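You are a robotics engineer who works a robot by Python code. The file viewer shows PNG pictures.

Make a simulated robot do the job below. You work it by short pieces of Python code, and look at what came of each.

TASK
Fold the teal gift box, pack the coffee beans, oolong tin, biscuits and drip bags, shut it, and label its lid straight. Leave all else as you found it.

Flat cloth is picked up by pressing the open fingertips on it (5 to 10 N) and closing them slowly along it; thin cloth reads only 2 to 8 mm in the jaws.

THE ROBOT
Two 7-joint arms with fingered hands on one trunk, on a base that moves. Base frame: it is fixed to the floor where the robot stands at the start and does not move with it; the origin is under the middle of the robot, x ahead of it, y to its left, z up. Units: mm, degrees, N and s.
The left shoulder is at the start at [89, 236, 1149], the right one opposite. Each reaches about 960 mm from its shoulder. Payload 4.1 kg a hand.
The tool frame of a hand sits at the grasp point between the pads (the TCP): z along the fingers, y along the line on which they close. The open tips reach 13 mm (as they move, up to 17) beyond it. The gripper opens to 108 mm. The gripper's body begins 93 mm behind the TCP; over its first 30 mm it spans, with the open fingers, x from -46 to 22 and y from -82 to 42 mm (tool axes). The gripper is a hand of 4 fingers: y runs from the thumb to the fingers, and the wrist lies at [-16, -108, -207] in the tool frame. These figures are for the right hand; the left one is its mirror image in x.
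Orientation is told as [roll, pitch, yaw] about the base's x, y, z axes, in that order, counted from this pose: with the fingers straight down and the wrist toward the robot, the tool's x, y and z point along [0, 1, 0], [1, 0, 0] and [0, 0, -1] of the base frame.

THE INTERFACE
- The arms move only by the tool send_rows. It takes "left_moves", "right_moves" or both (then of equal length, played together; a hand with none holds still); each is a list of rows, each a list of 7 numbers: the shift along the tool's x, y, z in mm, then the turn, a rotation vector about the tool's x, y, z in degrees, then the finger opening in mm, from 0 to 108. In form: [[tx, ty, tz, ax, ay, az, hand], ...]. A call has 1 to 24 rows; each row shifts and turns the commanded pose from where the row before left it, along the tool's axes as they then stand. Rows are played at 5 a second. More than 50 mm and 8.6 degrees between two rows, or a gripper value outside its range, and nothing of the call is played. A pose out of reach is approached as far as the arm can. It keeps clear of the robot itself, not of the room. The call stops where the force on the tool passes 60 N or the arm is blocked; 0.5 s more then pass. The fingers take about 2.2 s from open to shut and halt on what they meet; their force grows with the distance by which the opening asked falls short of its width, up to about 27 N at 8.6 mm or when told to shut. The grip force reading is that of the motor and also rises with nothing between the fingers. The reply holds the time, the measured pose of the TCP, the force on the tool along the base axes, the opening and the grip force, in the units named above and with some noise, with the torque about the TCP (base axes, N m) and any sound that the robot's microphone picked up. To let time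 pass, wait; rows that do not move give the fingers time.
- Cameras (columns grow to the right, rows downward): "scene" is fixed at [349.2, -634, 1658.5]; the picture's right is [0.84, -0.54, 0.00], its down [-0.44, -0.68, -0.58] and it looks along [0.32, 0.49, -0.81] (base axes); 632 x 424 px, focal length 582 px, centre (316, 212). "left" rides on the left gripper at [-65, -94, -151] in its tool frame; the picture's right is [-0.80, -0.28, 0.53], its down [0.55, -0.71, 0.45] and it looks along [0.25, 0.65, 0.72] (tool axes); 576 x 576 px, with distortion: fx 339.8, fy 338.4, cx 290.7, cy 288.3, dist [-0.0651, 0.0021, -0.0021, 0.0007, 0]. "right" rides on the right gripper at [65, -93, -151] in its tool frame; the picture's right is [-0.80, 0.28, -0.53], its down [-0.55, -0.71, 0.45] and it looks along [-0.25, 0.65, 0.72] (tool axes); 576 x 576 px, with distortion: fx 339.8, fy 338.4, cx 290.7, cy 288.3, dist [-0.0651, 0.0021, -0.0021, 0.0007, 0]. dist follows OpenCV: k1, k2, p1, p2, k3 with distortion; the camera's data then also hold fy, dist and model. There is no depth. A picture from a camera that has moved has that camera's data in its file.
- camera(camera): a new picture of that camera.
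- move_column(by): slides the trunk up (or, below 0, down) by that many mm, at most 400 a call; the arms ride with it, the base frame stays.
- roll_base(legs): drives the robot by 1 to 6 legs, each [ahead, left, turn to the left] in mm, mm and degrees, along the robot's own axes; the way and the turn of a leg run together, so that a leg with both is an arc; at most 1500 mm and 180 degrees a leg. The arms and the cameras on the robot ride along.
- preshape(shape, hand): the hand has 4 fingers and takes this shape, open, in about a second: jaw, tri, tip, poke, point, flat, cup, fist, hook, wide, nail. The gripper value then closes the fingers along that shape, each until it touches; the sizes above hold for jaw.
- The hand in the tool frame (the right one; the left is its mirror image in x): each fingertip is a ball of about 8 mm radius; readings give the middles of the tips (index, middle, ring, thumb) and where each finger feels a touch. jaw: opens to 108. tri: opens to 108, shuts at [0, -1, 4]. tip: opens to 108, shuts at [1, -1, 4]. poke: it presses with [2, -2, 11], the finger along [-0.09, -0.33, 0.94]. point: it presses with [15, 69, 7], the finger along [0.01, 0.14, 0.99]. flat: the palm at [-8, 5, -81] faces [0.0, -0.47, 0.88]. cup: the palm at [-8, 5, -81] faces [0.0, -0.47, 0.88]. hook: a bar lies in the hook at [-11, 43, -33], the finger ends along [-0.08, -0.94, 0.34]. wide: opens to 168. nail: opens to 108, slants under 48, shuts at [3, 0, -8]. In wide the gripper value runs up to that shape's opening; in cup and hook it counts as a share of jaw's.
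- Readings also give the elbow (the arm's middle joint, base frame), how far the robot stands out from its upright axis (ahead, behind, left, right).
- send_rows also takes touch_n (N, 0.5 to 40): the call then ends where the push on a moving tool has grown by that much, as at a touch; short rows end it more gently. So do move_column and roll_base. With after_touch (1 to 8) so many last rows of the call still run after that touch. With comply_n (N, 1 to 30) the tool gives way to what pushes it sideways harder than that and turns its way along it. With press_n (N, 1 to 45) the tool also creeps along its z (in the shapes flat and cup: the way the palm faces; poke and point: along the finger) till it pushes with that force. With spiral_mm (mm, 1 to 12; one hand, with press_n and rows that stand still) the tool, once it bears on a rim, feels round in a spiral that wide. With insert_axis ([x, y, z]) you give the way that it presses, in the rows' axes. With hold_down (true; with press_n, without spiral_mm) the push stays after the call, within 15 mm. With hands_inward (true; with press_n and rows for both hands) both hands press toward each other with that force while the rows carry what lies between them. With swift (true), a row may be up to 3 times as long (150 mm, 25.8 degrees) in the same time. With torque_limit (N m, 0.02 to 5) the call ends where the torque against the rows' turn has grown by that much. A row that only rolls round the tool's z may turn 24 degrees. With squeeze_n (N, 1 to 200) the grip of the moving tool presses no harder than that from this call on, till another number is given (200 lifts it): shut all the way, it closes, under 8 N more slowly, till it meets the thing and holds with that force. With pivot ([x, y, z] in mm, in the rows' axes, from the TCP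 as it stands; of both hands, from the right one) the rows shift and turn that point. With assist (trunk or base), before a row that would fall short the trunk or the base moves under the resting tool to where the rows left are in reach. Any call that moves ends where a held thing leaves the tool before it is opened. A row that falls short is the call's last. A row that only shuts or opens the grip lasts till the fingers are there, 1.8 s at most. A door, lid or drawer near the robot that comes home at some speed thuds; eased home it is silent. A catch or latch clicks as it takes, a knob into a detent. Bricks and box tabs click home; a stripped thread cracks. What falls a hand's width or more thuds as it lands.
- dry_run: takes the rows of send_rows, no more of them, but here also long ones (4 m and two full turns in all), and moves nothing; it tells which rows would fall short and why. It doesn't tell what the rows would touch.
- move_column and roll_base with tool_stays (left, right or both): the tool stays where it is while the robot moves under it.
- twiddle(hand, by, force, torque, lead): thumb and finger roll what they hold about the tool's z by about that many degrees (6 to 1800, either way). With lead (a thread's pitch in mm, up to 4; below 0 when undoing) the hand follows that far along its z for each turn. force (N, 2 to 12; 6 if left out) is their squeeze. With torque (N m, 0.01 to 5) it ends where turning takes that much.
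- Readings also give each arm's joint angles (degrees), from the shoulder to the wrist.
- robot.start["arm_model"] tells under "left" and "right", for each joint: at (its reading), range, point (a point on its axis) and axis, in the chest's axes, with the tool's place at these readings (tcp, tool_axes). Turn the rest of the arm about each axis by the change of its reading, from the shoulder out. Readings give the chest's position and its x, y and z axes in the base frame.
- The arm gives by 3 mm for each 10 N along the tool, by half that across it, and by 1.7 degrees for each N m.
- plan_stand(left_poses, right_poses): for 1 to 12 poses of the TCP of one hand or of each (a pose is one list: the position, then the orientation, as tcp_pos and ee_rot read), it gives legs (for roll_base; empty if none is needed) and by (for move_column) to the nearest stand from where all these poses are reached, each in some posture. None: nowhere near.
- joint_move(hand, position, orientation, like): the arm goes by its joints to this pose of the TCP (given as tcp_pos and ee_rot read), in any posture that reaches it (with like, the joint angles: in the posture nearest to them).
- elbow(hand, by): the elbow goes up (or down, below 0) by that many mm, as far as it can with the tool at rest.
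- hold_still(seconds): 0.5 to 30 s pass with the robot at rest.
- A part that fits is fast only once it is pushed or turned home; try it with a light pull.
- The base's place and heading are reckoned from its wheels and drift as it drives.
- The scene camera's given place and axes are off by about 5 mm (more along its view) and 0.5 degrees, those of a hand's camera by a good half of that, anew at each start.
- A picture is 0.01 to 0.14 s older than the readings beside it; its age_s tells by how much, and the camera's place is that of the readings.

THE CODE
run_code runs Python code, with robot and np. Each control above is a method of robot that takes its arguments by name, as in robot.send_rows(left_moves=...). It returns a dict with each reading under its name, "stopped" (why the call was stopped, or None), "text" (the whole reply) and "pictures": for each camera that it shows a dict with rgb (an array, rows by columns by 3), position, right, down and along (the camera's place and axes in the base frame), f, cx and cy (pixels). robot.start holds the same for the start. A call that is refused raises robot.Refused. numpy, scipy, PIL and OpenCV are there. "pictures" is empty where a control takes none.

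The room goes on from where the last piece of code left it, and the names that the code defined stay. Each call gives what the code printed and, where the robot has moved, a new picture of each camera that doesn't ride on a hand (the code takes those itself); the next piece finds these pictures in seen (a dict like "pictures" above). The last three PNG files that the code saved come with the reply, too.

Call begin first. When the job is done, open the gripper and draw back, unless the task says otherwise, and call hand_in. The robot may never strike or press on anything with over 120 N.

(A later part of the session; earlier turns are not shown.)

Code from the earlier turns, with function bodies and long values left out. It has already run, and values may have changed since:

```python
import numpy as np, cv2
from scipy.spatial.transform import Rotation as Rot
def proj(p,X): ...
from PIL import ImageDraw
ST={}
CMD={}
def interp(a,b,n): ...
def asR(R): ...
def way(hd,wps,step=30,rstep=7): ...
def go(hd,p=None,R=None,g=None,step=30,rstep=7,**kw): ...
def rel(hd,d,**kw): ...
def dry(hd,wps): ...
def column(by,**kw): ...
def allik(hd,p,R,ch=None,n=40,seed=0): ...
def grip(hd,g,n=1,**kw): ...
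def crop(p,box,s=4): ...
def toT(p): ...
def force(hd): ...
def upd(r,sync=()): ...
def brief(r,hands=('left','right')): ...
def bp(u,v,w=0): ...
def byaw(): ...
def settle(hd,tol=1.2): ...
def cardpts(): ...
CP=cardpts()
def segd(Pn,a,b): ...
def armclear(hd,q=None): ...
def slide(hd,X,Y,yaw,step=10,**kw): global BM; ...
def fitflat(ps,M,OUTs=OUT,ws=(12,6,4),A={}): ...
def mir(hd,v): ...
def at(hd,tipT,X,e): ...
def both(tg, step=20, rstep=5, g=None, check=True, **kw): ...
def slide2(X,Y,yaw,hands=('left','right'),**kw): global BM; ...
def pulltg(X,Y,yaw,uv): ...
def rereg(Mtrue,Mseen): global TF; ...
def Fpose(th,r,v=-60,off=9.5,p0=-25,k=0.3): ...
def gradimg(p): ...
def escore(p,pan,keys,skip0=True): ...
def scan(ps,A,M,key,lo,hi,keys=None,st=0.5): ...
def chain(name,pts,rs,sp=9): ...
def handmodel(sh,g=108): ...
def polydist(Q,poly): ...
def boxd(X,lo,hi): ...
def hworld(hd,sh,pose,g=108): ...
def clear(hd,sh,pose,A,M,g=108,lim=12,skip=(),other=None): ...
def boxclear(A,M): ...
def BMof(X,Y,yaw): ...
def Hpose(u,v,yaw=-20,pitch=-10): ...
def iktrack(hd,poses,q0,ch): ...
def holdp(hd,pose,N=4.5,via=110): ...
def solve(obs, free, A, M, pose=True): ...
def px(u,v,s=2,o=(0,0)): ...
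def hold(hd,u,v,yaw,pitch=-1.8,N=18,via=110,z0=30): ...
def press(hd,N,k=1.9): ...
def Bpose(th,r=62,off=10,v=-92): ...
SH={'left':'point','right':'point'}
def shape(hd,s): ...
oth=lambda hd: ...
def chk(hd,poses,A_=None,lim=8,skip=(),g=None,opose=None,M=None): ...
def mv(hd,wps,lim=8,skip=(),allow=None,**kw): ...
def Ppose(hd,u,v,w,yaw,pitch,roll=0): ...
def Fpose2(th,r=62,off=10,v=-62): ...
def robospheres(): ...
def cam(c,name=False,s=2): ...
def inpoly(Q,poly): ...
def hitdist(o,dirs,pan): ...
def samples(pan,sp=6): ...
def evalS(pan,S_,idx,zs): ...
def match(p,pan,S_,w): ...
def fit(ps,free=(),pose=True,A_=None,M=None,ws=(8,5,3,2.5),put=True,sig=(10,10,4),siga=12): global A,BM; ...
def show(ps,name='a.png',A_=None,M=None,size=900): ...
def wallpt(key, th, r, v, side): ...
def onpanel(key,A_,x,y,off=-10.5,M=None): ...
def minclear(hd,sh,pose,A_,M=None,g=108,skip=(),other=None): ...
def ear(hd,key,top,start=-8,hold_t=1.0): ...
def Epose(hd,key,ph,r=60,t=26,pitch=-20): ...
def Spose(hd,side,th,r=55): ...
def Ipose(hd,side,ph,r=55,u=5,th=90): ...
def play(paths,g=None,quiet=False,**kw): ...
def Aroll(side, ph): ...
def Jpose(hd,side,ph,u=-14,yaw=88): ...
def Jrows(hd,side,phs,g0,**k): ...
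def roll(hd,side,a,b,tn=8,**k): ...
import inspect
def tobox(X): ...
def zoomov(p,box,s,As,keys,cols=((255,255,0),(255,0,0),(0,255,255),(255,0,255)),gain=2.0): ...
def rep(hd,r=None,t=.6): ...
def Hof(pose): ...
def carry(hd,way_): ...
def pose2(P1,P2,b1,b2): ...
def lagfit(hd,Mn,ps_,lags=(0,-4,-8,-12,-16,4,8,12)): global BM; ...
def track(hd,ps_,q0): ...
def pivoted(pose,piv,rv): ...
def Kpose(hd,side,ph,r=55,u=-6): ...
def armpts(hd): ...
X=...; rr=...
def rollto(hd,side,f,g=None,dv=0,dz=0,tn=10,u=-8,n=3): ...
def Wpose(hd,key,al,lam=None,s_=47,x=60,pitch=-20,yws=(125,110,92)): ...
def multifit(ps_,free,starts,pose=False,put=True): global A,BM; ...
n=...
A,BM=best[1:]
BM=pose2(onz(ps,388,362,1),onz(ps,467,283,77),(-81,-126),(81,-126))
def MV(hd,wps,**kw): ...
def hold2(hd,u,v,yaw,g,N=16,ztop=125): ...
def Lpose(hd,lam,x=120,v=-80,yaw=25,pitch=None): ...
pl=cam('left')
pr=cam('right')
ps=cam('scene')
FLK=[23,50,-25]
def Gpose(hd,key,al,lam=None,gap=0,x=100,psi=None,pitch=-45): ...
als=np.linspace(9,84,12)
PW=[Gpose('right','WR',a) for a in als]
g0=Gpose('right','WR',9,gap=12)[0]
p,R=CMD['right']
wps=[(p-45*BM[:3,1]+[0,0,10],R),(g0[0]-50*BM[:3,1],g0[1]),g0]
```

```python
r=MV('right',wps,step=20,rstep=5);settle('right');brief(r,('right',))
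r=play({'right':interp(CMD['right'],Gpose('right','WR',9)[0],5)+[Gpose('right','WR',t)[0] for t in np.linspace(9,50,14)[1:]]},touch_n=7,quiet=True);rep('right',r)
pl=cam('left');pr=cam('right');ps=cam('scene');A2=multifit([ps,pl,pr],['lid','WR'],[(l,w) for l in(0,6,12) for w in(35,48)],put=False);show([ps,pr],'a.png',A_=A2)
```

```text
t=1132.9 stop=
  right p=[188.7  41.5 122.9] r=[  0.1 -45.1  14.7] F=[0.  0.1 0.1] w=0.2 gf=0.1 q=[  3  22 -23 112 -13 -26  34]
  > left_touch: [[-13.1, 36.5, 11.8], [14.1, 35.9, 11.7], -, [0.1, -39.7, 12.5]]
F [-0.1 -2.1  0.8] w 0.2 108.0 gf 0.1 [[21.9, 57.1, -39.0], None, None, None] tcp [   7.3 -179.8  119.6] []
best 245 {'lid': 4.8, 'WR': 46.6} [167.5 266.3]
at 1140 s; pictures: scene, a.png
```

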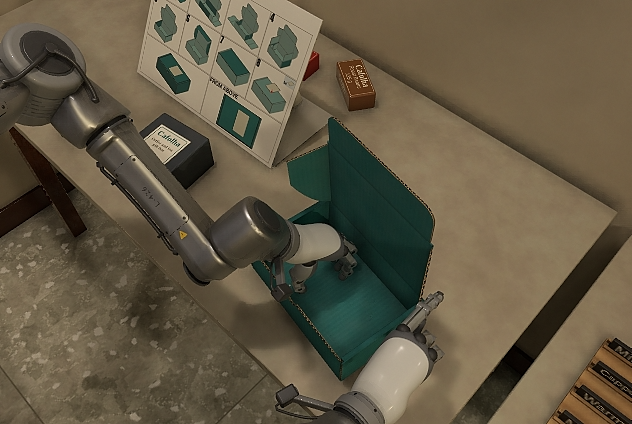

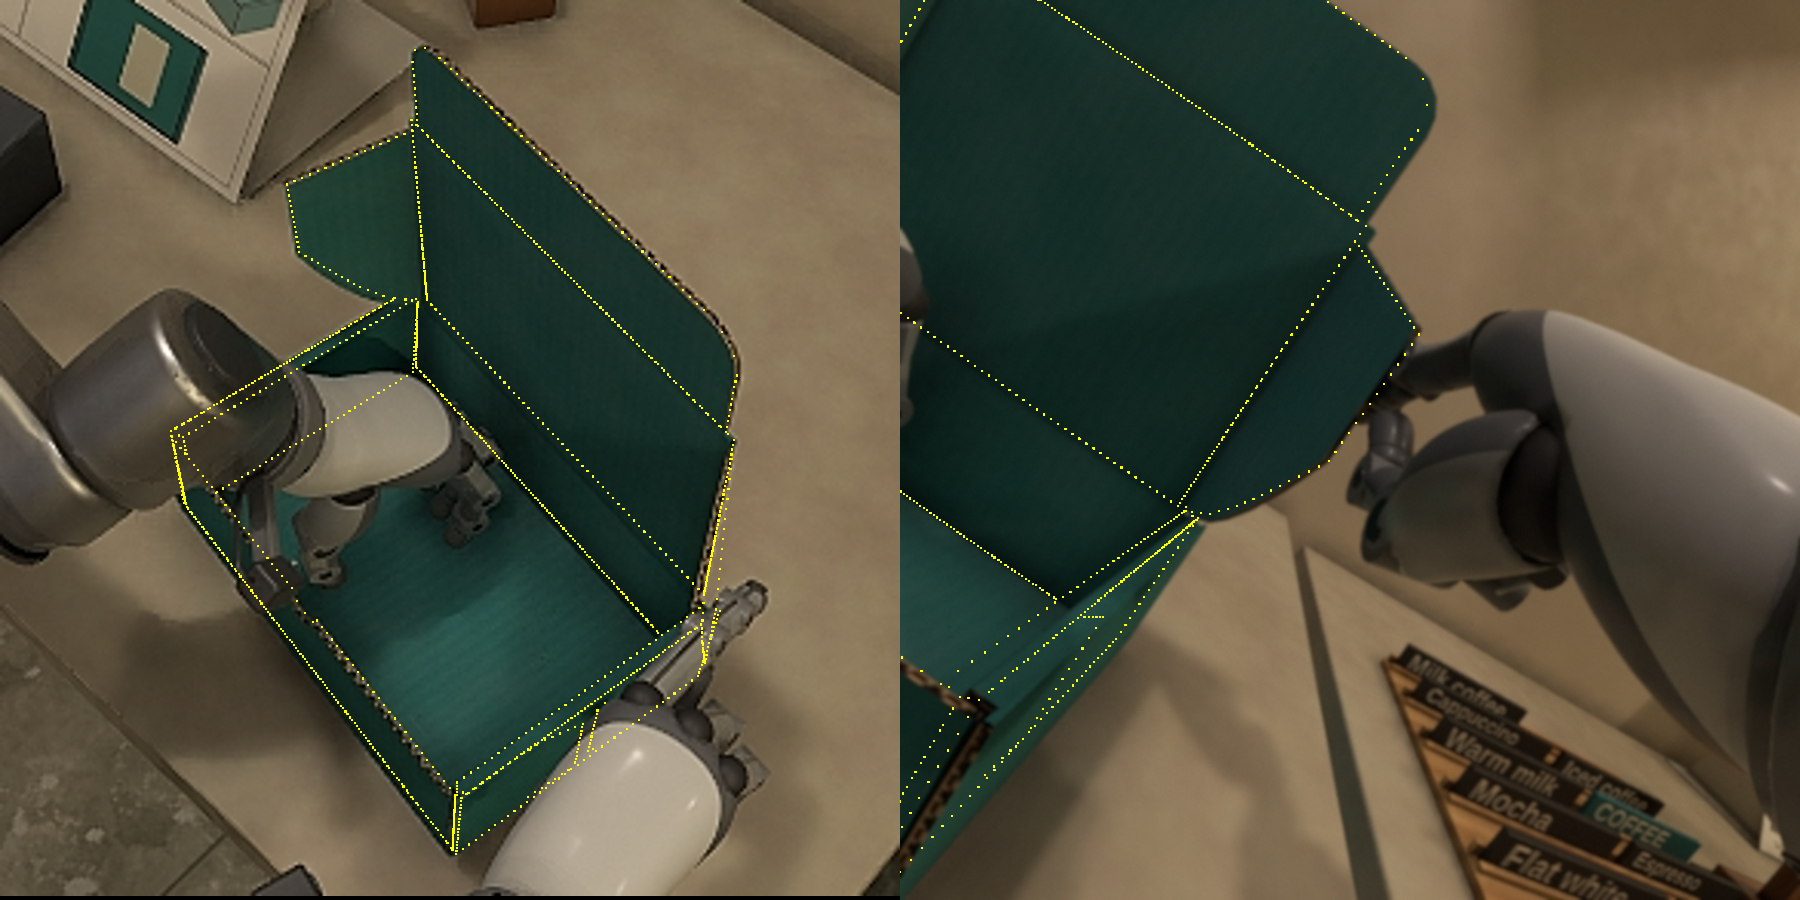

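```python
r=play({'right':[Gpose('right','WR',t)[0] for t in np.linspace(50,89,12)[1:]]},touch_n=7,quiet=True);rep('right',r)
pl=cam('left');pr=cam('right');ps=cam('scene');A2=multifit([ps,pl,pr],['lid','WR'],[(l,w) for l in(4,8) for w in(80,90)],put=False)
r=play({'right':[Gpose('right','WR',t)[0] for t in np.linspace(89,35,12)[1:]]},quiet=True);rep('right',r)
pl=cam('left');pr=cam('right');ps=cam('scene');multifit([ps,pl,pr],['lid','WR','WL','F'],[(5,w,68,f) for w in(50,60) for f in(85,89)],pose=True);show([ps,pr],'a.png')
```

```text
F [ 0.1 -2.7 -0. ] w 103.6 108.0 gf 0.1 [[20.6, 67.4, 1.3], None, None, None] tcp [ -10.2 -137.1  117.5] []
best 270 {'lid': 5.7, 'WR': 92.5} [167.5 266.3]
F [-0.3 -0.   0.2] w 0.0 108.0 gf 0.1 None tcp [  24.  -194.4  120.8] []
best 312 {'lid': 4.0, 'WR': 60.6, 'WL': 67.1, 'F': 89.2} [167.3 263.9]
at 1146 s; pictures: scene, a.png
```

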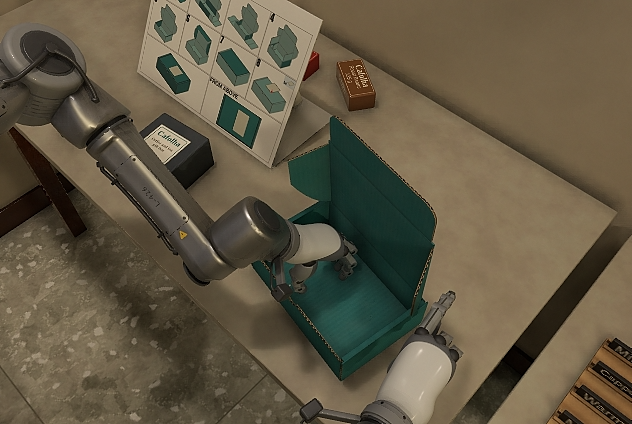

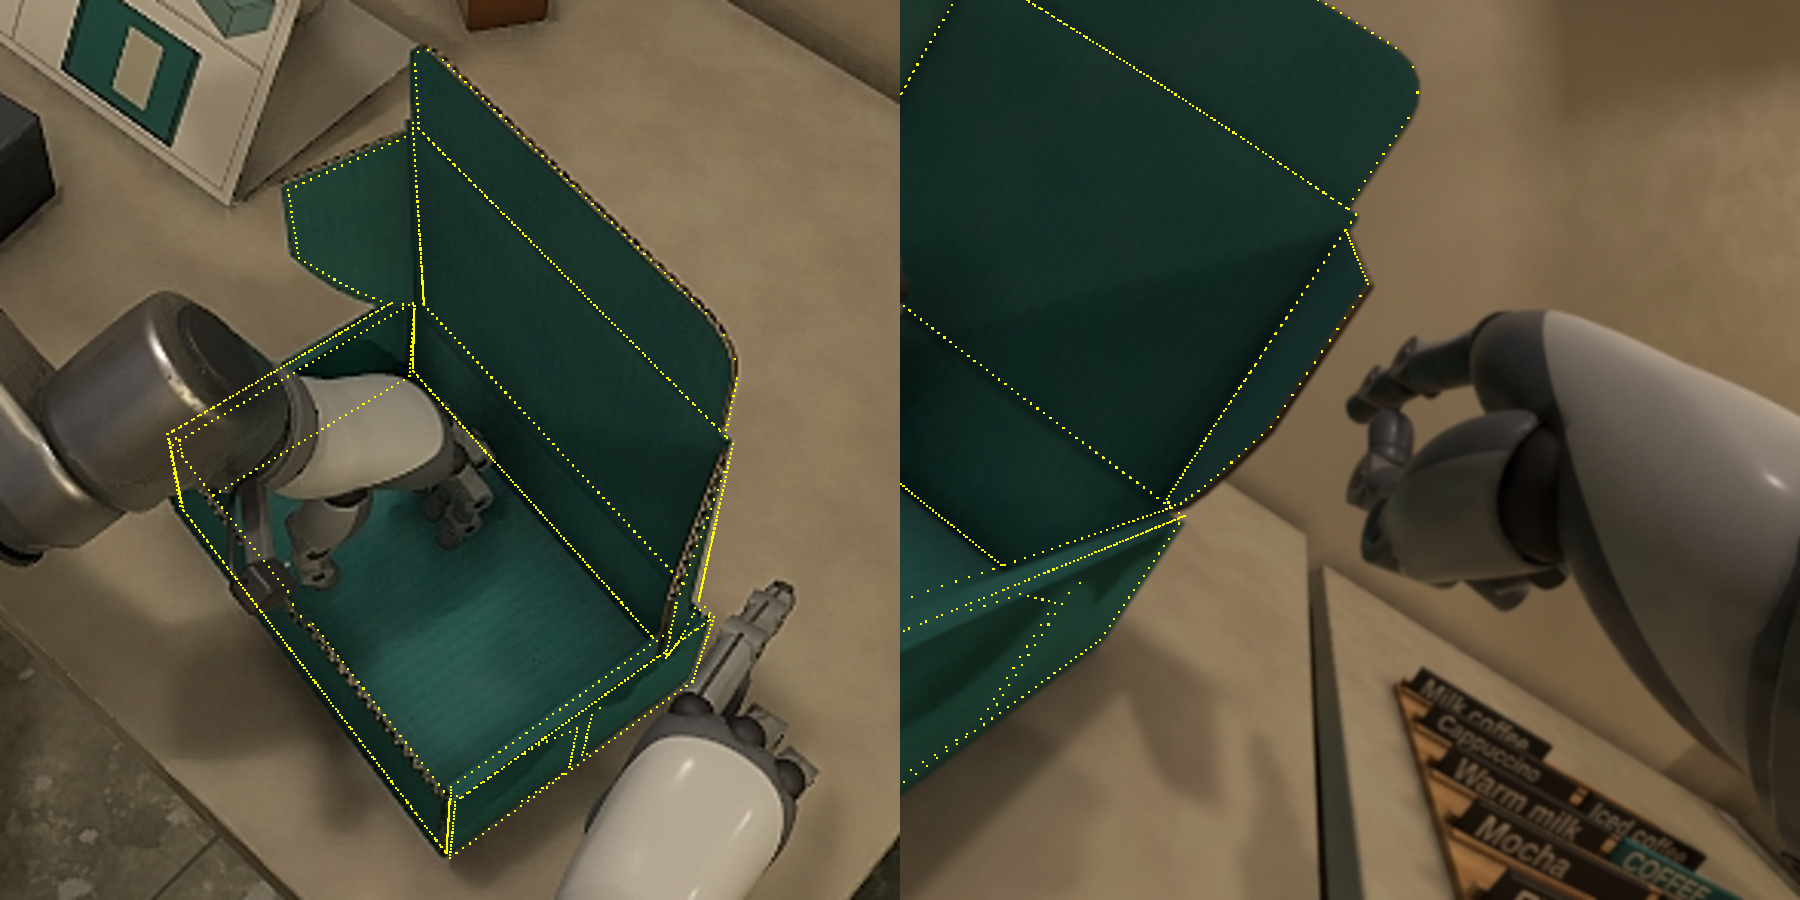

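```python
def Tpose(hd,lam,th,r=44,v=-55,lead=0,side=35):
    Ax={**A,'lid':lam,'tuck':th};X=onpanel('tuck',Ax,r,v,off=0)
    R=asR([0,-(lam+A['B']-90+th+lead),byaw()])@Rot.from_rotvec([0,np.radians(side),0]).as_matrix()
    return (X,R),Ax
path=[(4,0,0),(9,4,10),(10,12,15),(8,25,15),(3,40,12),(-3,55,10),(-8,70,8),(-13,85,5),(-17,100,3)]
_SH=dict(SH);SH['right']='jaw'
for side,v in((35,-55),(25,-65),(45,-50)):
    PW=[Tpose('right',l,t,lead=ld,side=side,v=v) for l,t,ld in path]
    print(side,chk('right',[p for p,_ in PW],[a for _,a in PW],g=10,lim=25,skip=('itip','mtip','rtip','ttip')))
    print([tobox(p[0]+p[1]@[-16,-108,-207])[0].round().tolist() for p,_ in PW[::4]], [ (round(x[0][0]) if len(x) else None) for x in [allik('right',*p,n=6) for p,_ in PW[::4]]])
SH.update(_SH)
```

```text
35 {'tuck': (11.0, 't2', 0), 'other': (14.0, 'cam', 7), 'F': (23.0, 'wrist', 8), 'FR': (24.0, 'wrist', 8), 'R': (19.0, 'wrist', 8), 'Rs': (20.0, 'wrist', 8)}
[[-52.0, -187.0, 430.0], [-151.0, -187.0, 269.0], [-84.0, -187.0, 136.0]] [28, 11, None]
25 {'tuck': (11.0, 't2', 0), 'other': (-5.0, 'cam', 7), 'F': (14.0, 'wrist', 8), 'FR': (16.0, 'wrist', 8), 'R': (12.0, 'wrist', 8), 'Rs': (12.0, 'wrist', 8), 'Ri': (18.0, 'wrist', 8)}
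[[-53.0, -167.0, 450.0], [-167.0, -167.0, 281.0], [-105.0, -167.0, 137.0]] [13, 20, None]
45 {'tuck': (11.0, 't2', 0), 'WR': (20.0, 'palm0', 8)}
[[-50.0, -208.0, 405.0], [-130.0, -208.0, 255.0], [-59.0, -208.0, 134.0]] [28, 0, None]
at 1146 s; pictures: none, as the robot has not moved
```

```python
path=[(4,0,0),(8,4,10),(9,12,15),(6,25,14),(0,40,10),(-7,55,7),(-14,70,4),(-21,85,2),(-27,100,0)]
SD,VV=40,-50
p,R=CMD['right']
MV('right',[(p+[-20,-60,30],R)]);r=shape('right','jaw');r=grip('right',40,2)
t0,_=Tpose('right',4,0,side=SD,v=VV)
up=(t0[0]+[0,-35,65],t0[1])
wps=[((140,0,300),[0,-25,0]),((up[0]+[0,-70,15]),t0[1]),up]
print(chk('right',way('right',wps+[t0],10,4),lim=20))
r=dry('right',wps+[t0]+[Tpose('right',l,t,lead=ld,side=SD,v=VV)[0] for l,t,ld in path[1:]])
```

```text
right jaw [[9.2, 62.1, 3.7], [-10.3, 53.1, 3.5], [-27.9, 53.2, 2.1], [-6.7, -54.9, 4.4]] 100.8
right grip 40 -> 40.2 0.1 [[8.4, 27.7, 4.3], [-10.5, 28.5, 4.0], [-27.1, 29.4, 0.9], [-1.7, -27.5, 3.6]]
{'tuck': (15.0, 'ttip', 42)}
every row is in reach
right fingertips at the last pose, as now bent (base frame): [[746.0, -302.0, 1037.0], [758.0, -315.0, 1034.0], [766.0, -331.0, 1033.0], [735.0, -311.0, 982.0]]
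at 1150 s; pictures: scene
```

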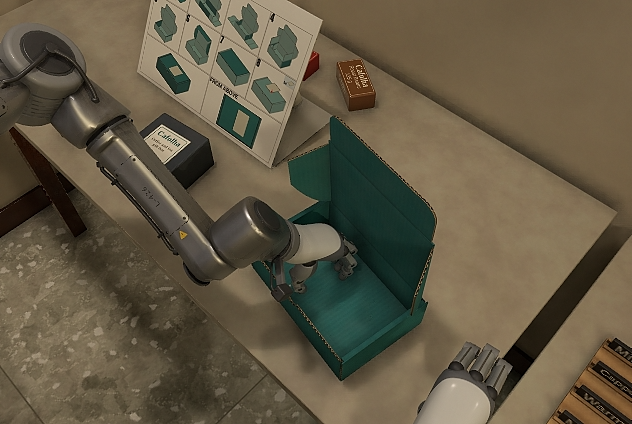

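```python
r=MV('right',wps,step=25,rstep=5);settle('right');brief(r,('right',));print(toT(ST['right_elbow']))
pl=cam('left');pr=cam('right');ps=cam('scene');fit([ps,pl,pr],['lid','tuck']);show([ps,pr],'a.png')
```

```text
t=1154.7 stop=
  right p=[222.4 168.4 341.3] r=[ 40.2  -4.3 -10.5] F=[ 0.2 -0.2  0.9] w=40.6 gf=0.0 q=[ 43  27 -24 121  31 -86  78]
  > left_touch: [[-13.1, 37.2, 12.3], [14.2, 36.0, 12.1], -, [-0.7, -39.7, 13.4]]
[ -85.3 -128.4  240.5]
fit [167.2 263.8 -10.7] {'lid': 4.3, 'tuck': -2.3} [139, 42, 118] med 0.66
at 1157 s; pictures: scene, a.png
```

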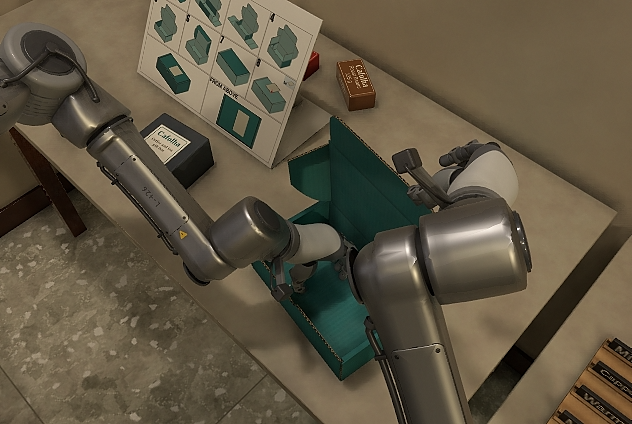

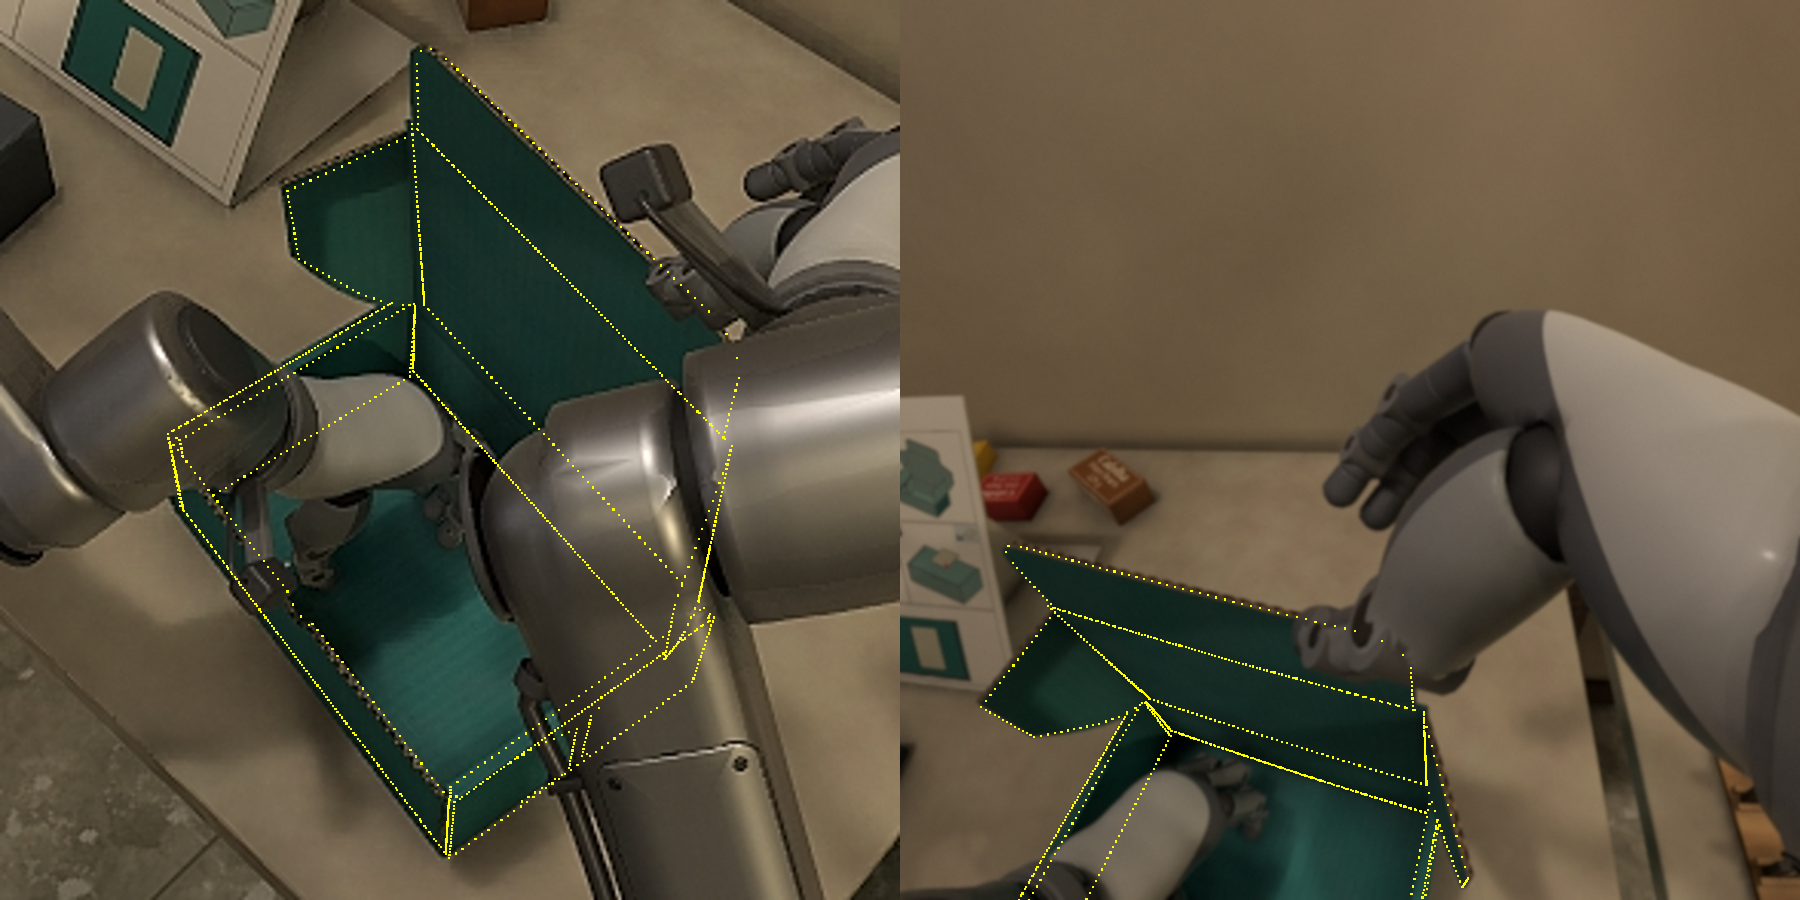

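```python
A.update(lid=3.5,tuck=0)
t0,_=Tpose('right',3.5,0,side=SD,v=VV)
r=MV('right',[t0],step=6,touch_n=3);r=grip('right',14,1);r=grip('right',0,3,squeeze_n=200);rep('right',r)
def tpath(i,j,n=5):
    pts=np.array(path,float);tt=np.linspace(i,j,int((j-i)*n)+1)[1:]
    return [Tpose('right',*[np.interp(t,range(len(pts)),pts[:,k]) for k in(0,1)],lead=np.interp(t,range(len(pts)),pts[:,2]),side=SD,v=VV)[0] for t in tt]
r=play({'right':tpath(0,2)},touch_n=15,quiet=True);rep('right',r)
r=play({'right':tpath(2,4)},touch_n=18,quiet=True);rep('right',r);print(force('left'))
pl=cam('left');pr=cam('right');ps=cam('scene');A2=multifit([ps,pl,pr],['lid','tuck'],[(l,w) for l,w in((0,40),(3,30),(6,20),(10,8),(-3,48))],put=False);show([ps,pr],'a.png',A_=A2)
```

```text
right grip 14 -> 14.6 0.1 [[7.7, 12.6, 3.3], [-9.5, 12.5, 3.9], [-27.4, 12.8, 0.7], [0.9, -8.1, 0.7]]
right grip 0 -> 0.0 27.6 [[4.5, 6.0, 3.0], [-9.9, 6.3, 3.6], [-27.0, 5.6, 1.2], [0.7, -6.9, 3.2]]
F [ 0.7  2.7 -0.1] w 0.0 0.0 gf 26.9 [[4.6, 1.1, 3.4], [-10.1, 1.0, 3.4], [-26.6, 0.0, 0.3], [1.2, -0.9, 3.2]] tcp [ 67.4 -48.  276.8] []
F [ 0.4  1.9 -0. ] w 0.0 0.0 gf 27.0 [[8.9, 4.2, 4.0], [-10.5, 0.2, 2.7], [-24.9, -2.0, -2.9], [0.1, -1.1, 4.0]] tcp [ 40.  -49.  271.5] []
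F [-1.4  1.6  4.5] w 0.0 0.0 gf 27.2 [[12.6, 6.0, 3.8], [-8.2, 0.8, 2.4], [-25.7, -2.0, -2.2], [0.0, -0.3, 2.5]] tcp [ 51.5 -49.3 268.4] []
[ 0.2 -1.3 15.1]
best 207 {'lid': 4.7, 'tuck': 19.3} [167.2 263.8]
at 1172 s; pictures: scene, a.png
```

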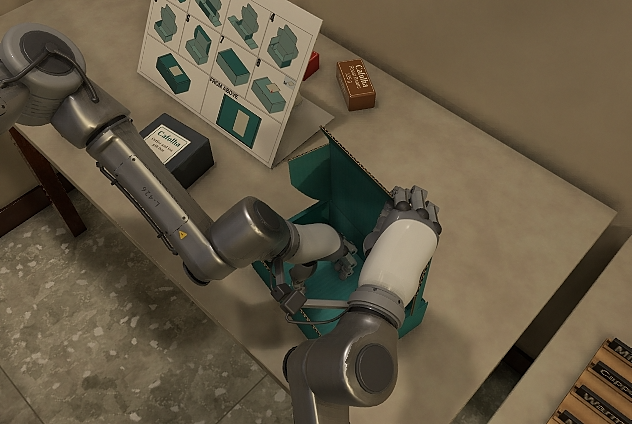

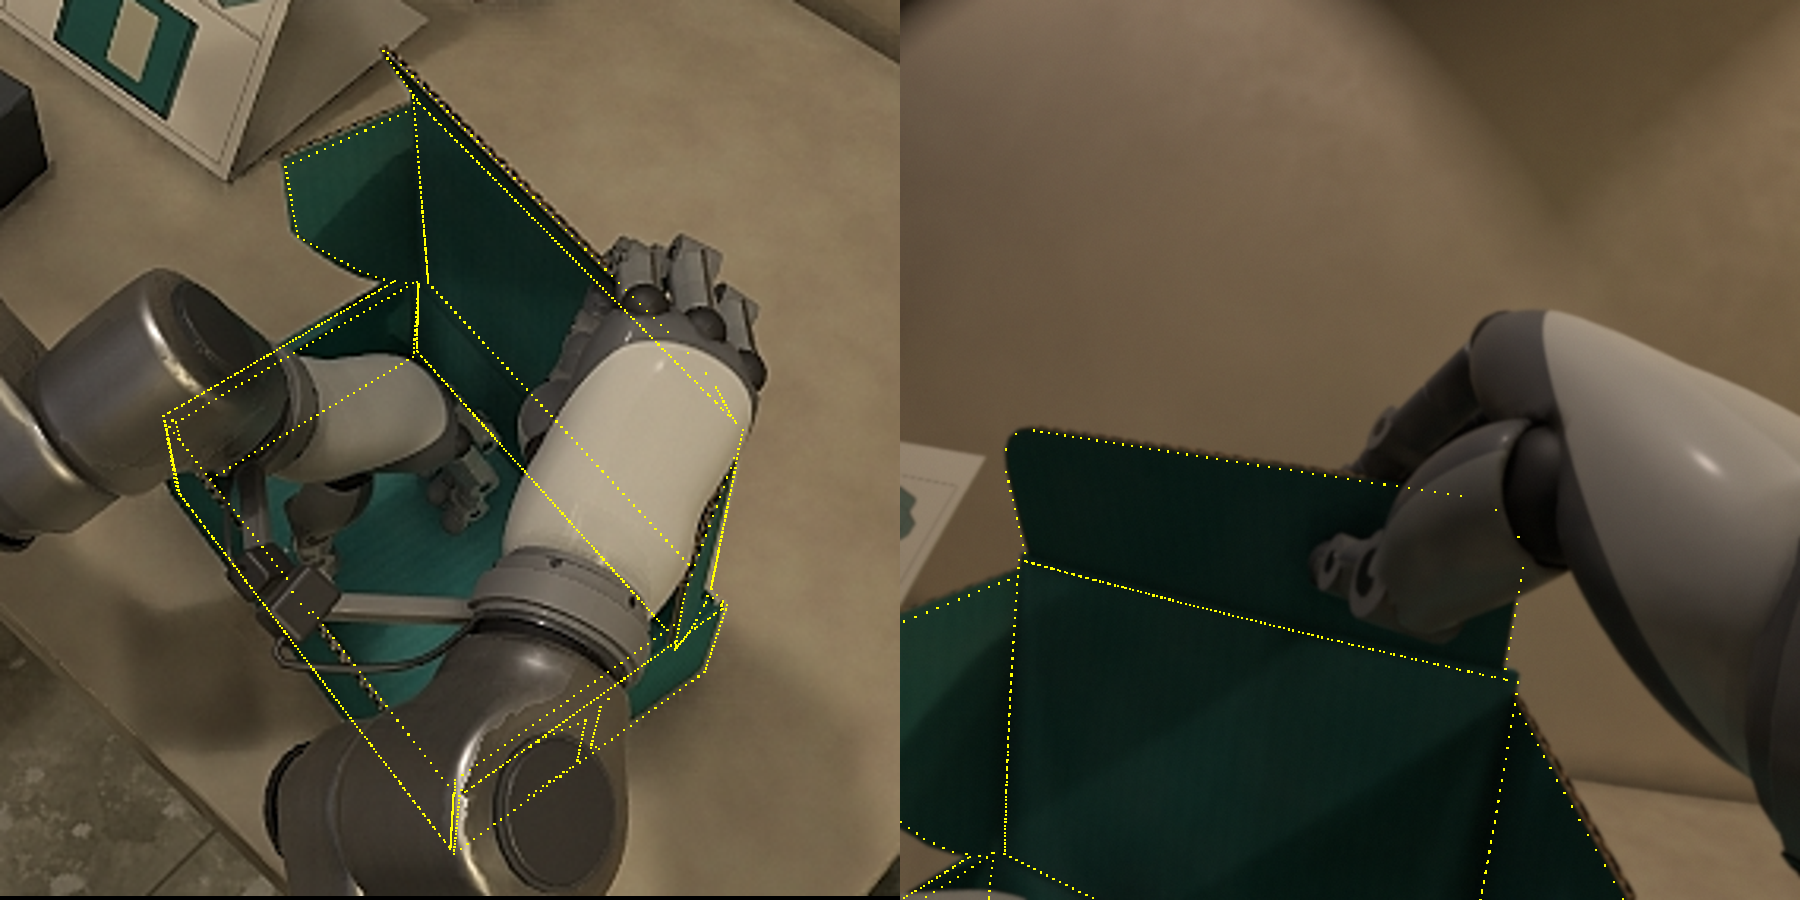

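```python
r=play({'right':tpath(4,6)},touch_n=14,quiet=True);rep('right',r);print(force('left'))
pl=cam('left');pr=cam('right');ps=cam('scene');A2=multifit([ps,pl,pr],['lid','tuck'],[(l,w) for l,w in((-14,70),(-12,60),(-10,50),(-8,40),(-5,30))],put=False);show([ps,pr],'a.png',A_=A2)
```

```text
F [ 0.   0.4 11.7] w 1.2 0.0 gf 27.2 [[9.6, 5.8, 4.1], [-10.2, 2.1, 1.6], [-26.3, -0.6, 0.0], [0.3, 0.7, 2.8]] tcp [ 81.7 -50.2 258.9] []
[-0.4 -0.8 14.2]
best 202 {'lid': -9.5, 'tuck': 53.7} [167.2 263.8]
at 1175 s; pictures: scene, a.png
```

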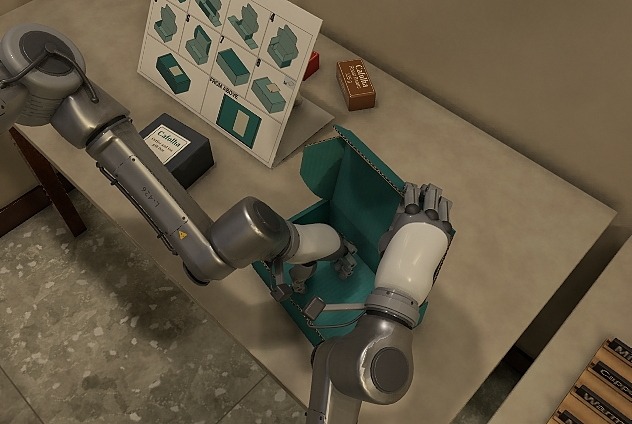

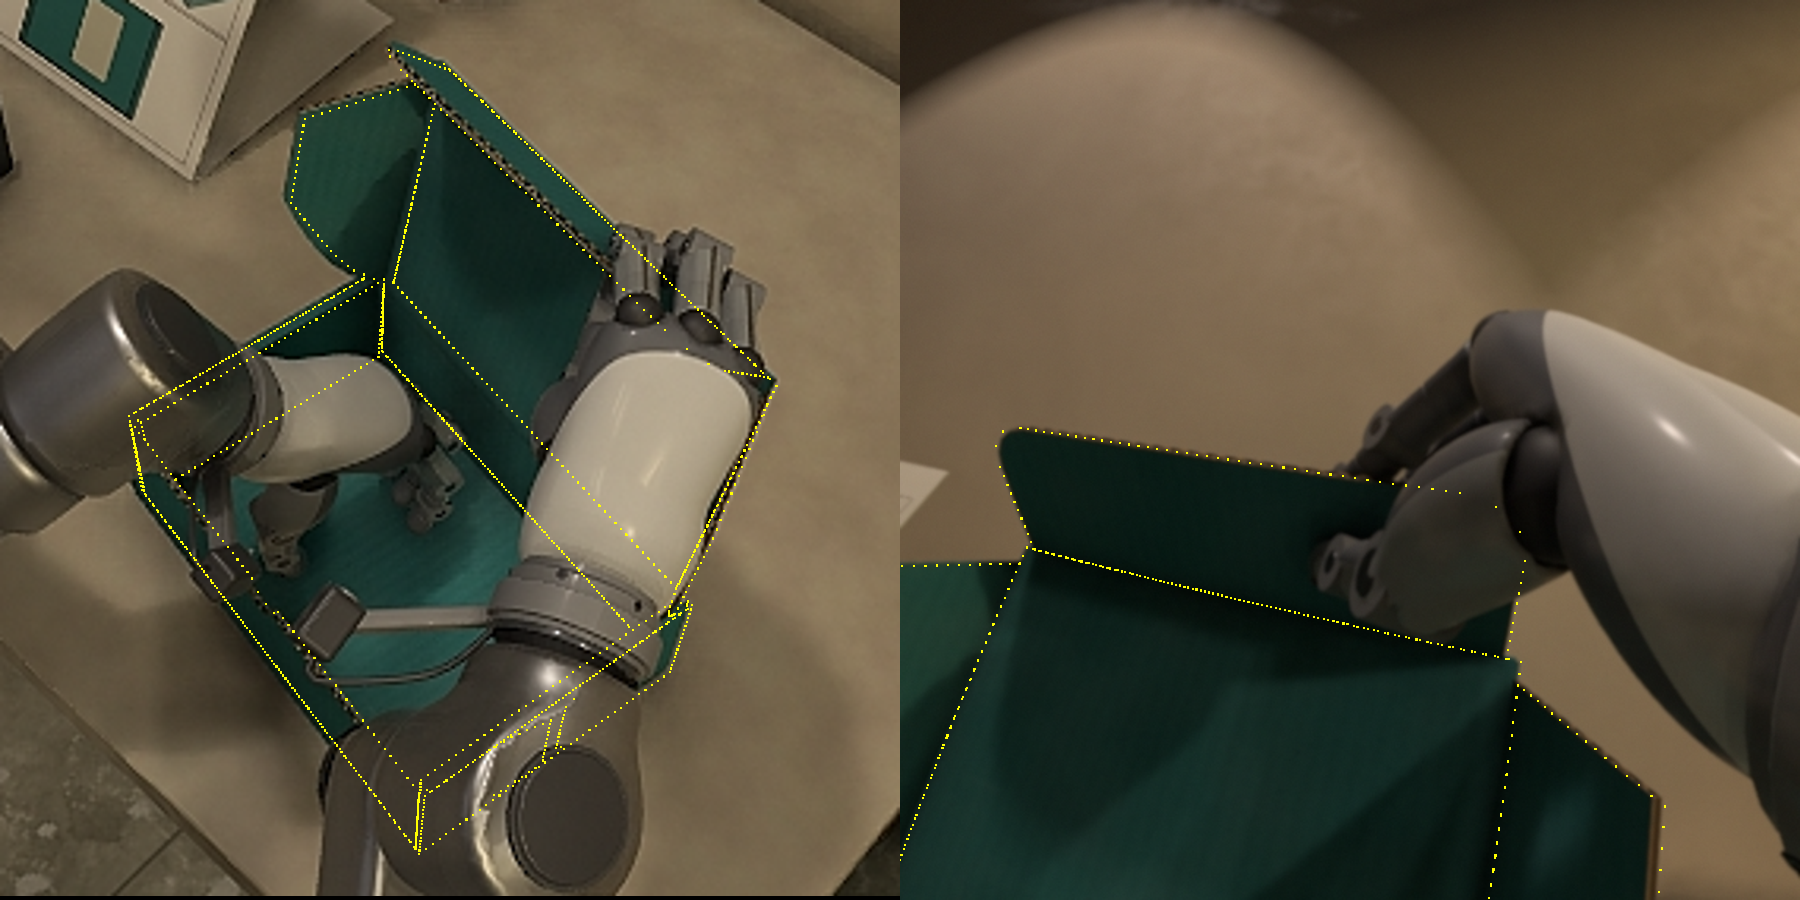

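```python
r=play({'right':tpath(6,8,7)},touch_n=10,quiet=True);rep('right',r);print(force('left'),np.round(ST['right_joint angles']))
pl=cam('left');pr=cam('right');ps=cam('scene');A2=multifit([ps,pl,pr],['lid','tuck'],[(l,w) for l,w in((-27,100),(-25,90),(-23,80))],put=False);show([ps,pr],'a.png',A_=A2)
```

```text
F [ 1.3 -1.5  9. ] w 0.3 0.0 gf 26.9 [[8.1, 2.2, 3.8], [-8.9, 1.5, 4.2], [-26.8, 0.9, -0.2], [0.7, -0.1, 2.0]] tcp [109.5 -48.7 233.5] []
[ 0.  -1.6 15.5] [ 14.  -7. -11.  87. -35.  15.  46.]
best 211 {'lid': -23.9, 'tuck': 95.8} [167.2 263.8]
at 1179 s; pictures: scene, a.png
```

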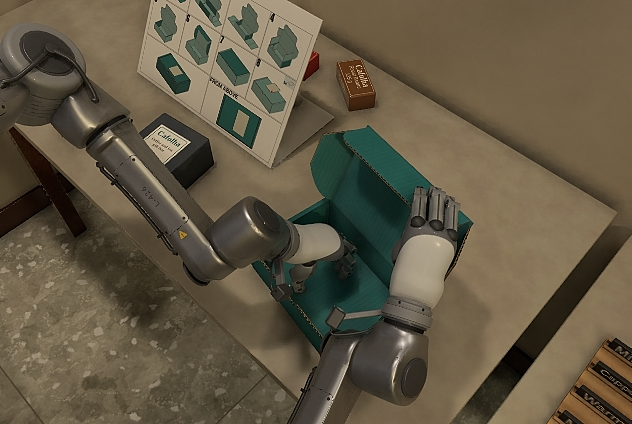

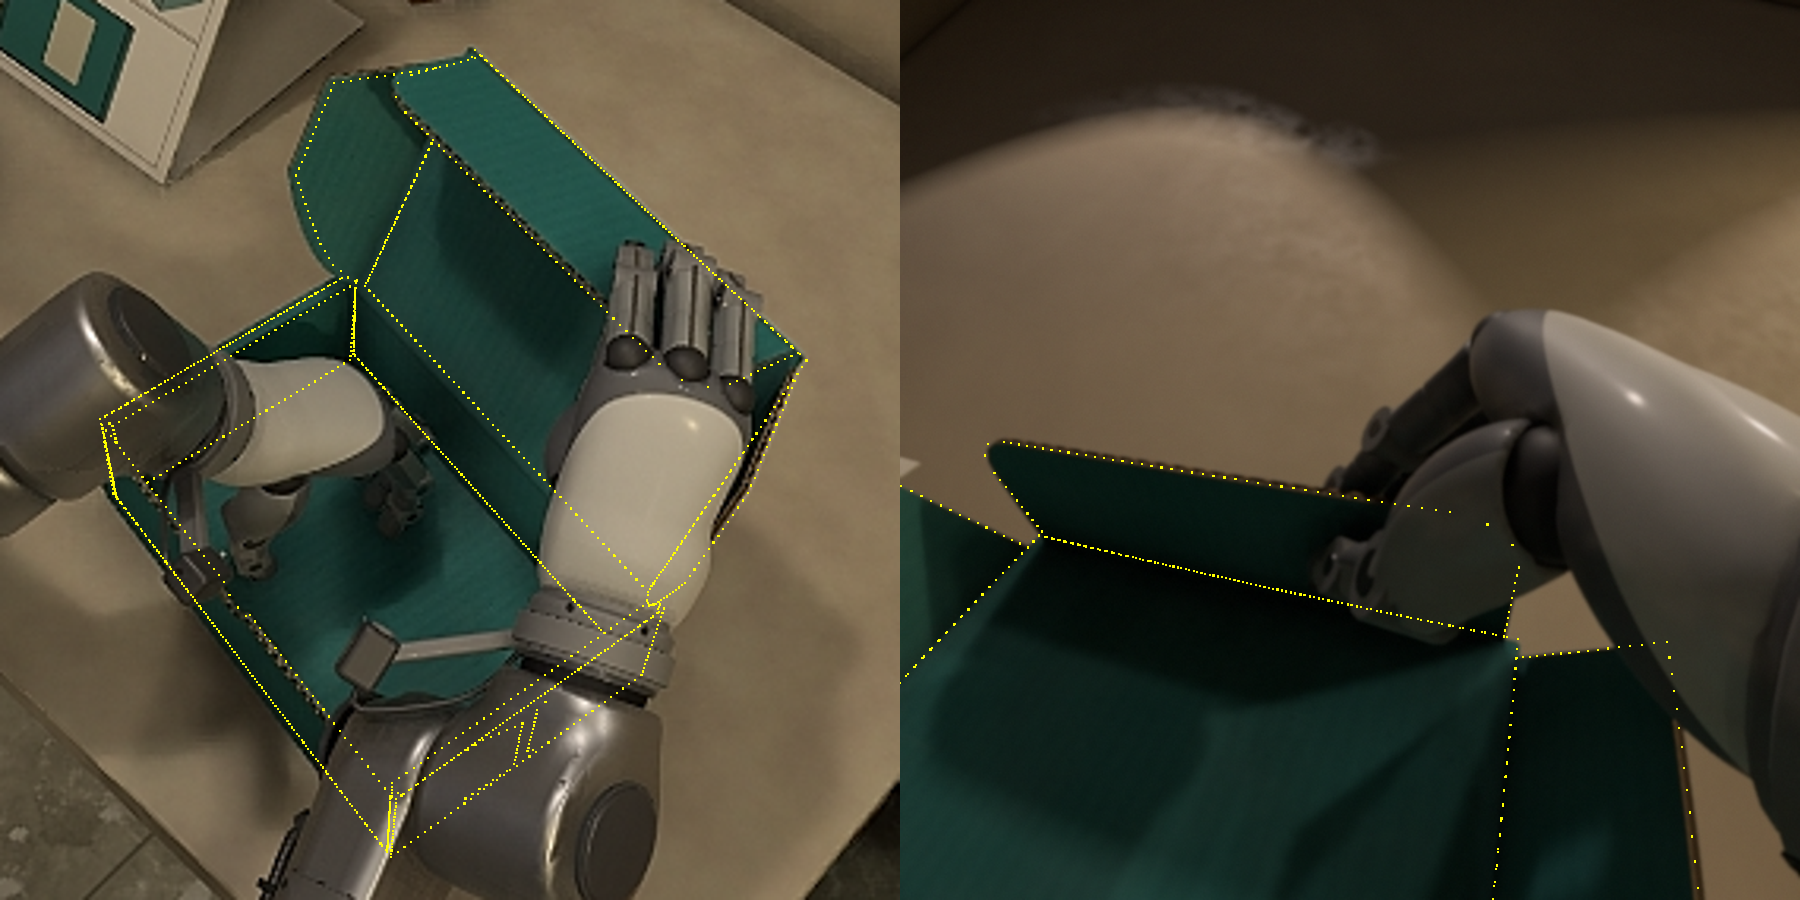

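```python
path=[(-27,100,0),(-36,85,0),(-38,70,0),(-28,62,0),(-17,60,0)]
r=play({'right':tpath(0,4,6)},touch_n=14,quiet=True);rep('right',r)
r=grip('right',14,2);r=grip('right',45,2);rep('right',r)
p,R=CMD['right'];r=go('right',p-R[:,2]*75,step=10,quiet=True)
pl=cam('left');pr=cam('right');ps=cam('scene');multifit([ps,pl,pr],['lid','tuck','WL','WR'],[(l,w,67,60) for l in(-20,-14) for w in(55,63)],pose=True);show([ps,pr],'a.png')
```

```text
F [1.  0.5 3.3] w 0.8 0.0 gf 27.4 [[8.3, 1.4, 3.2], [-11.3, 2.1, 2.2], [-25.9, 0.2, -0.6], [0.9, -2.2, 3.1]] tcp [ 97.7 -49.6 259.6] []
right grip 14 -> 14.6 0.1 [[8.7, 14.7, 4.9], [-10.8, 14.9, 5.1], [-28.3, 14.7, 0.0], [-0.3, -15.8, 3.6]]
right grip 45 -> 41.5 0.1 [[9.1, 30.3, 4.3], [-9.5, 30.2, 5.2], [-27.6, 29.7, -0.5], [-3.0, -30.5, 2.4]]
F [-0.2  0.1 -0.3] w 41.5 45.0 gf 0.1 None tcp [ 97.9 -49.2 259.3] []
best 247 {'lid': -13.3, 'tuck': 58.8, 'WL': 65.1, 'WR': 59.0} [167.9 266.1]
at 1191 s; pictures: scene, a.png
```

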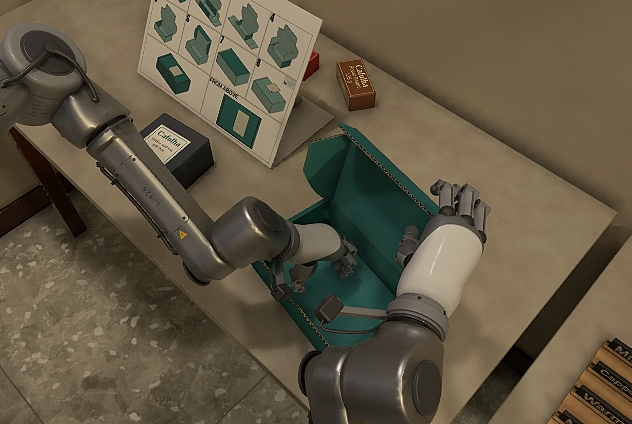

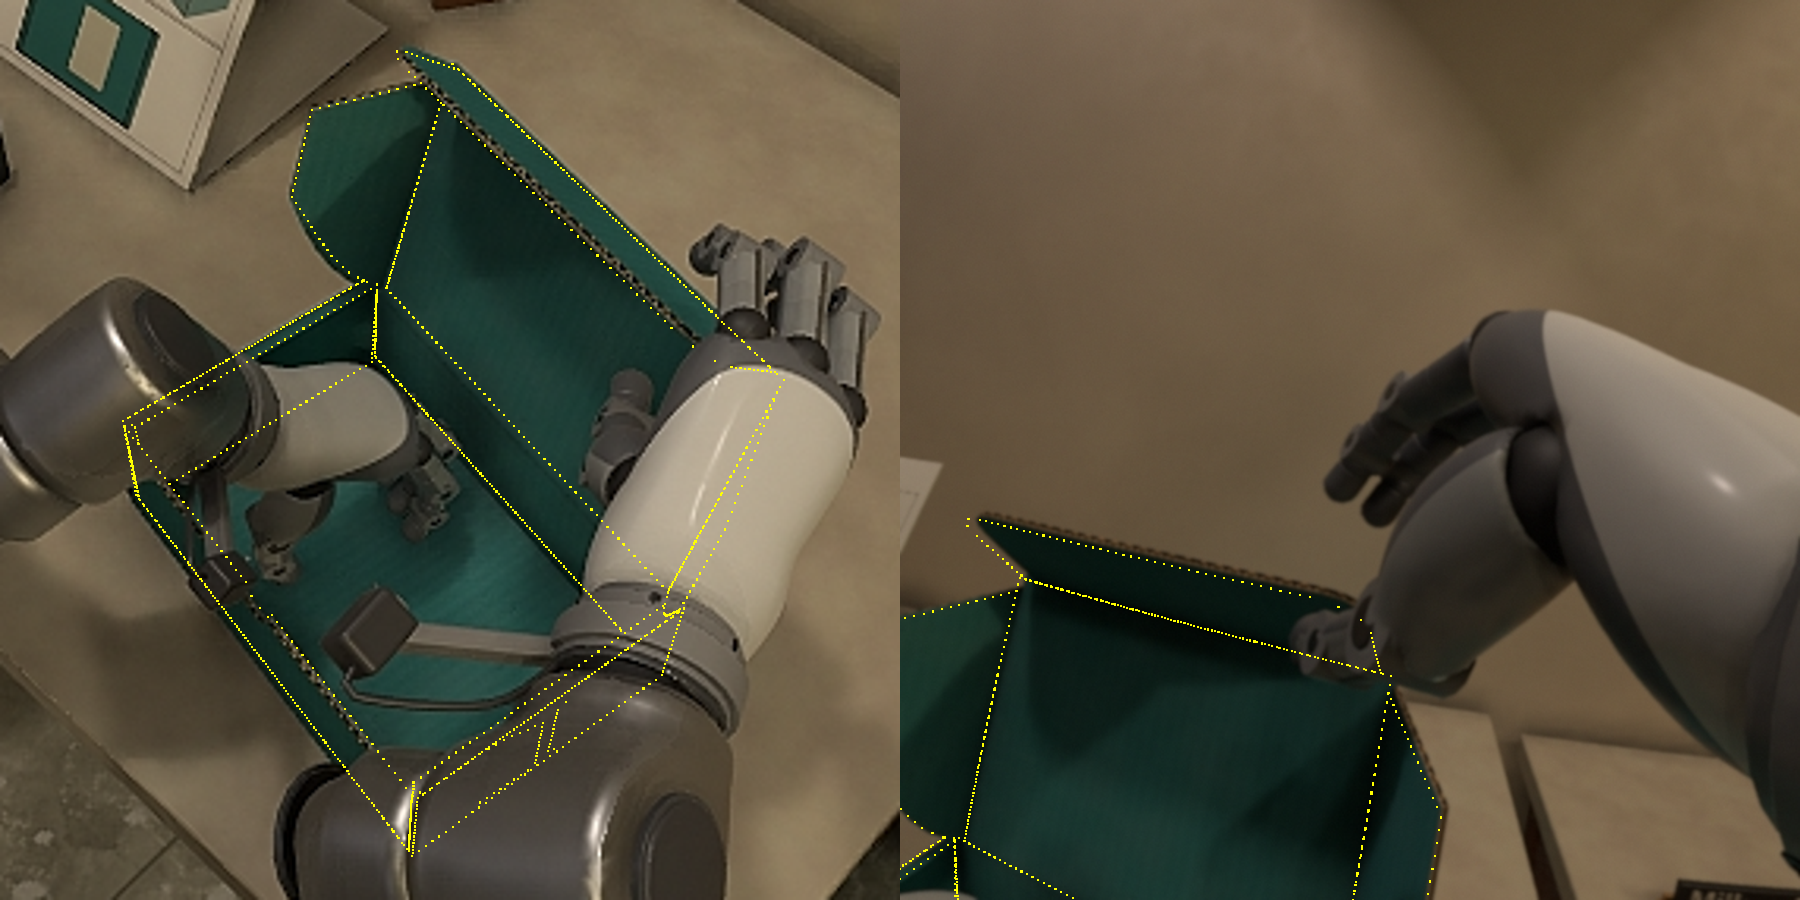

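```python
A['tuck']=56
p,R=CMD['right'];MV('right',[(p+[-50,-90,0],R),((90,-10,260),[0,-15,15])],step=25,rstep=5)
r=rel('left',[0,0,8],step=2,quiet=True)
p,R=CMD['left'];MV('left',[(p+[0,0,30],R),(p+[-5,0,125],R),(p+[-50,40,220],R)],allow=4,skip=('itip','mtip','rtip','ttip'))
print(CP.min(0),CP.max(0),len(CP))
column(90)
wps=[((200,430,400),[0,0,10]),((400,470,380),[0,5,20])]
print(chk('left',way('left',wps,10,4),lim=40));r=dry('left',wps)
```

```text
[264.7 540.6   0.8] [424.7 965.2 265.1] 352
t=1200.0 stop=
  left p=[113.1 333.8 323.8] r=[  0.    0.5 -17.1] F=[-0.  -0.1  0.6] w=62.5 gf=0.0 q=[ 88  61 -99 136  41 -63  94]
  right p=[ 91.9 -10.6 346.7] r=[  0.2 -15.2  14.9] F=[-0.6  0.6 -0.1] w=41.5 gf=0.1 q=[ 46  84 -64 145  20 -57  80]
{}
every row is in reach
left fingertips at the last pose, as now bent (base frame): [[845.0, -2.0, 1157.0], [835.0, 14.0, 1157.0], [826.0, 29.0, 1161.0], [773.0, -33.0, 1164.0]]
at 1200 s; pictures: scene
```

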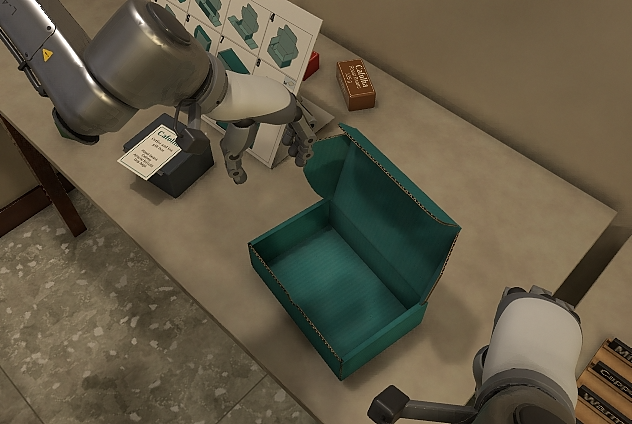

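```python
wps=[((40,-60,330),[0,0,60]),((-10,-40,300),[0,0,125])]
r=mv('right',wps,step=25,rstep=6);brief(r,('right',)) if r else None
pr=cam('right');print(toT(ST['chest position']),ST['stands out'])
I=crop(pr,(0,0,576,576),2);d=ImageDraw.Draw(I)
c=toT(ST['chest position'])
for dx in(0,100,200,300):
    for z,col in((-780,(255,255,0)),(-480,(0,255,255)),(0,(255,0,0))):
        X=np.array([[c[0]+dx,c[1]+y,z] for y in range(-300,301,10)]);ok=(X-pr['position'])@pr['along']>100
        for u,v in proj(pr,X[ok])*2: d.rectangle([u-1,v-1,u+1,v+1],fill=col)
I.save('a.png')
```

```text
t=1204.9 stop=
  right p=[-11.5 -38.5 300.1] r=[  0.2  -0.1 124.8] F=[ 0.4 -0.6  0.7] w=41.5 gf=0.0 q=[ 72  83 -74 125 129 -68 -79]
[-440.8  238.7  546.3] [633.0, 289.0, 550.0, 649.0]
at 1205 s; pictures: scene, a.png
```

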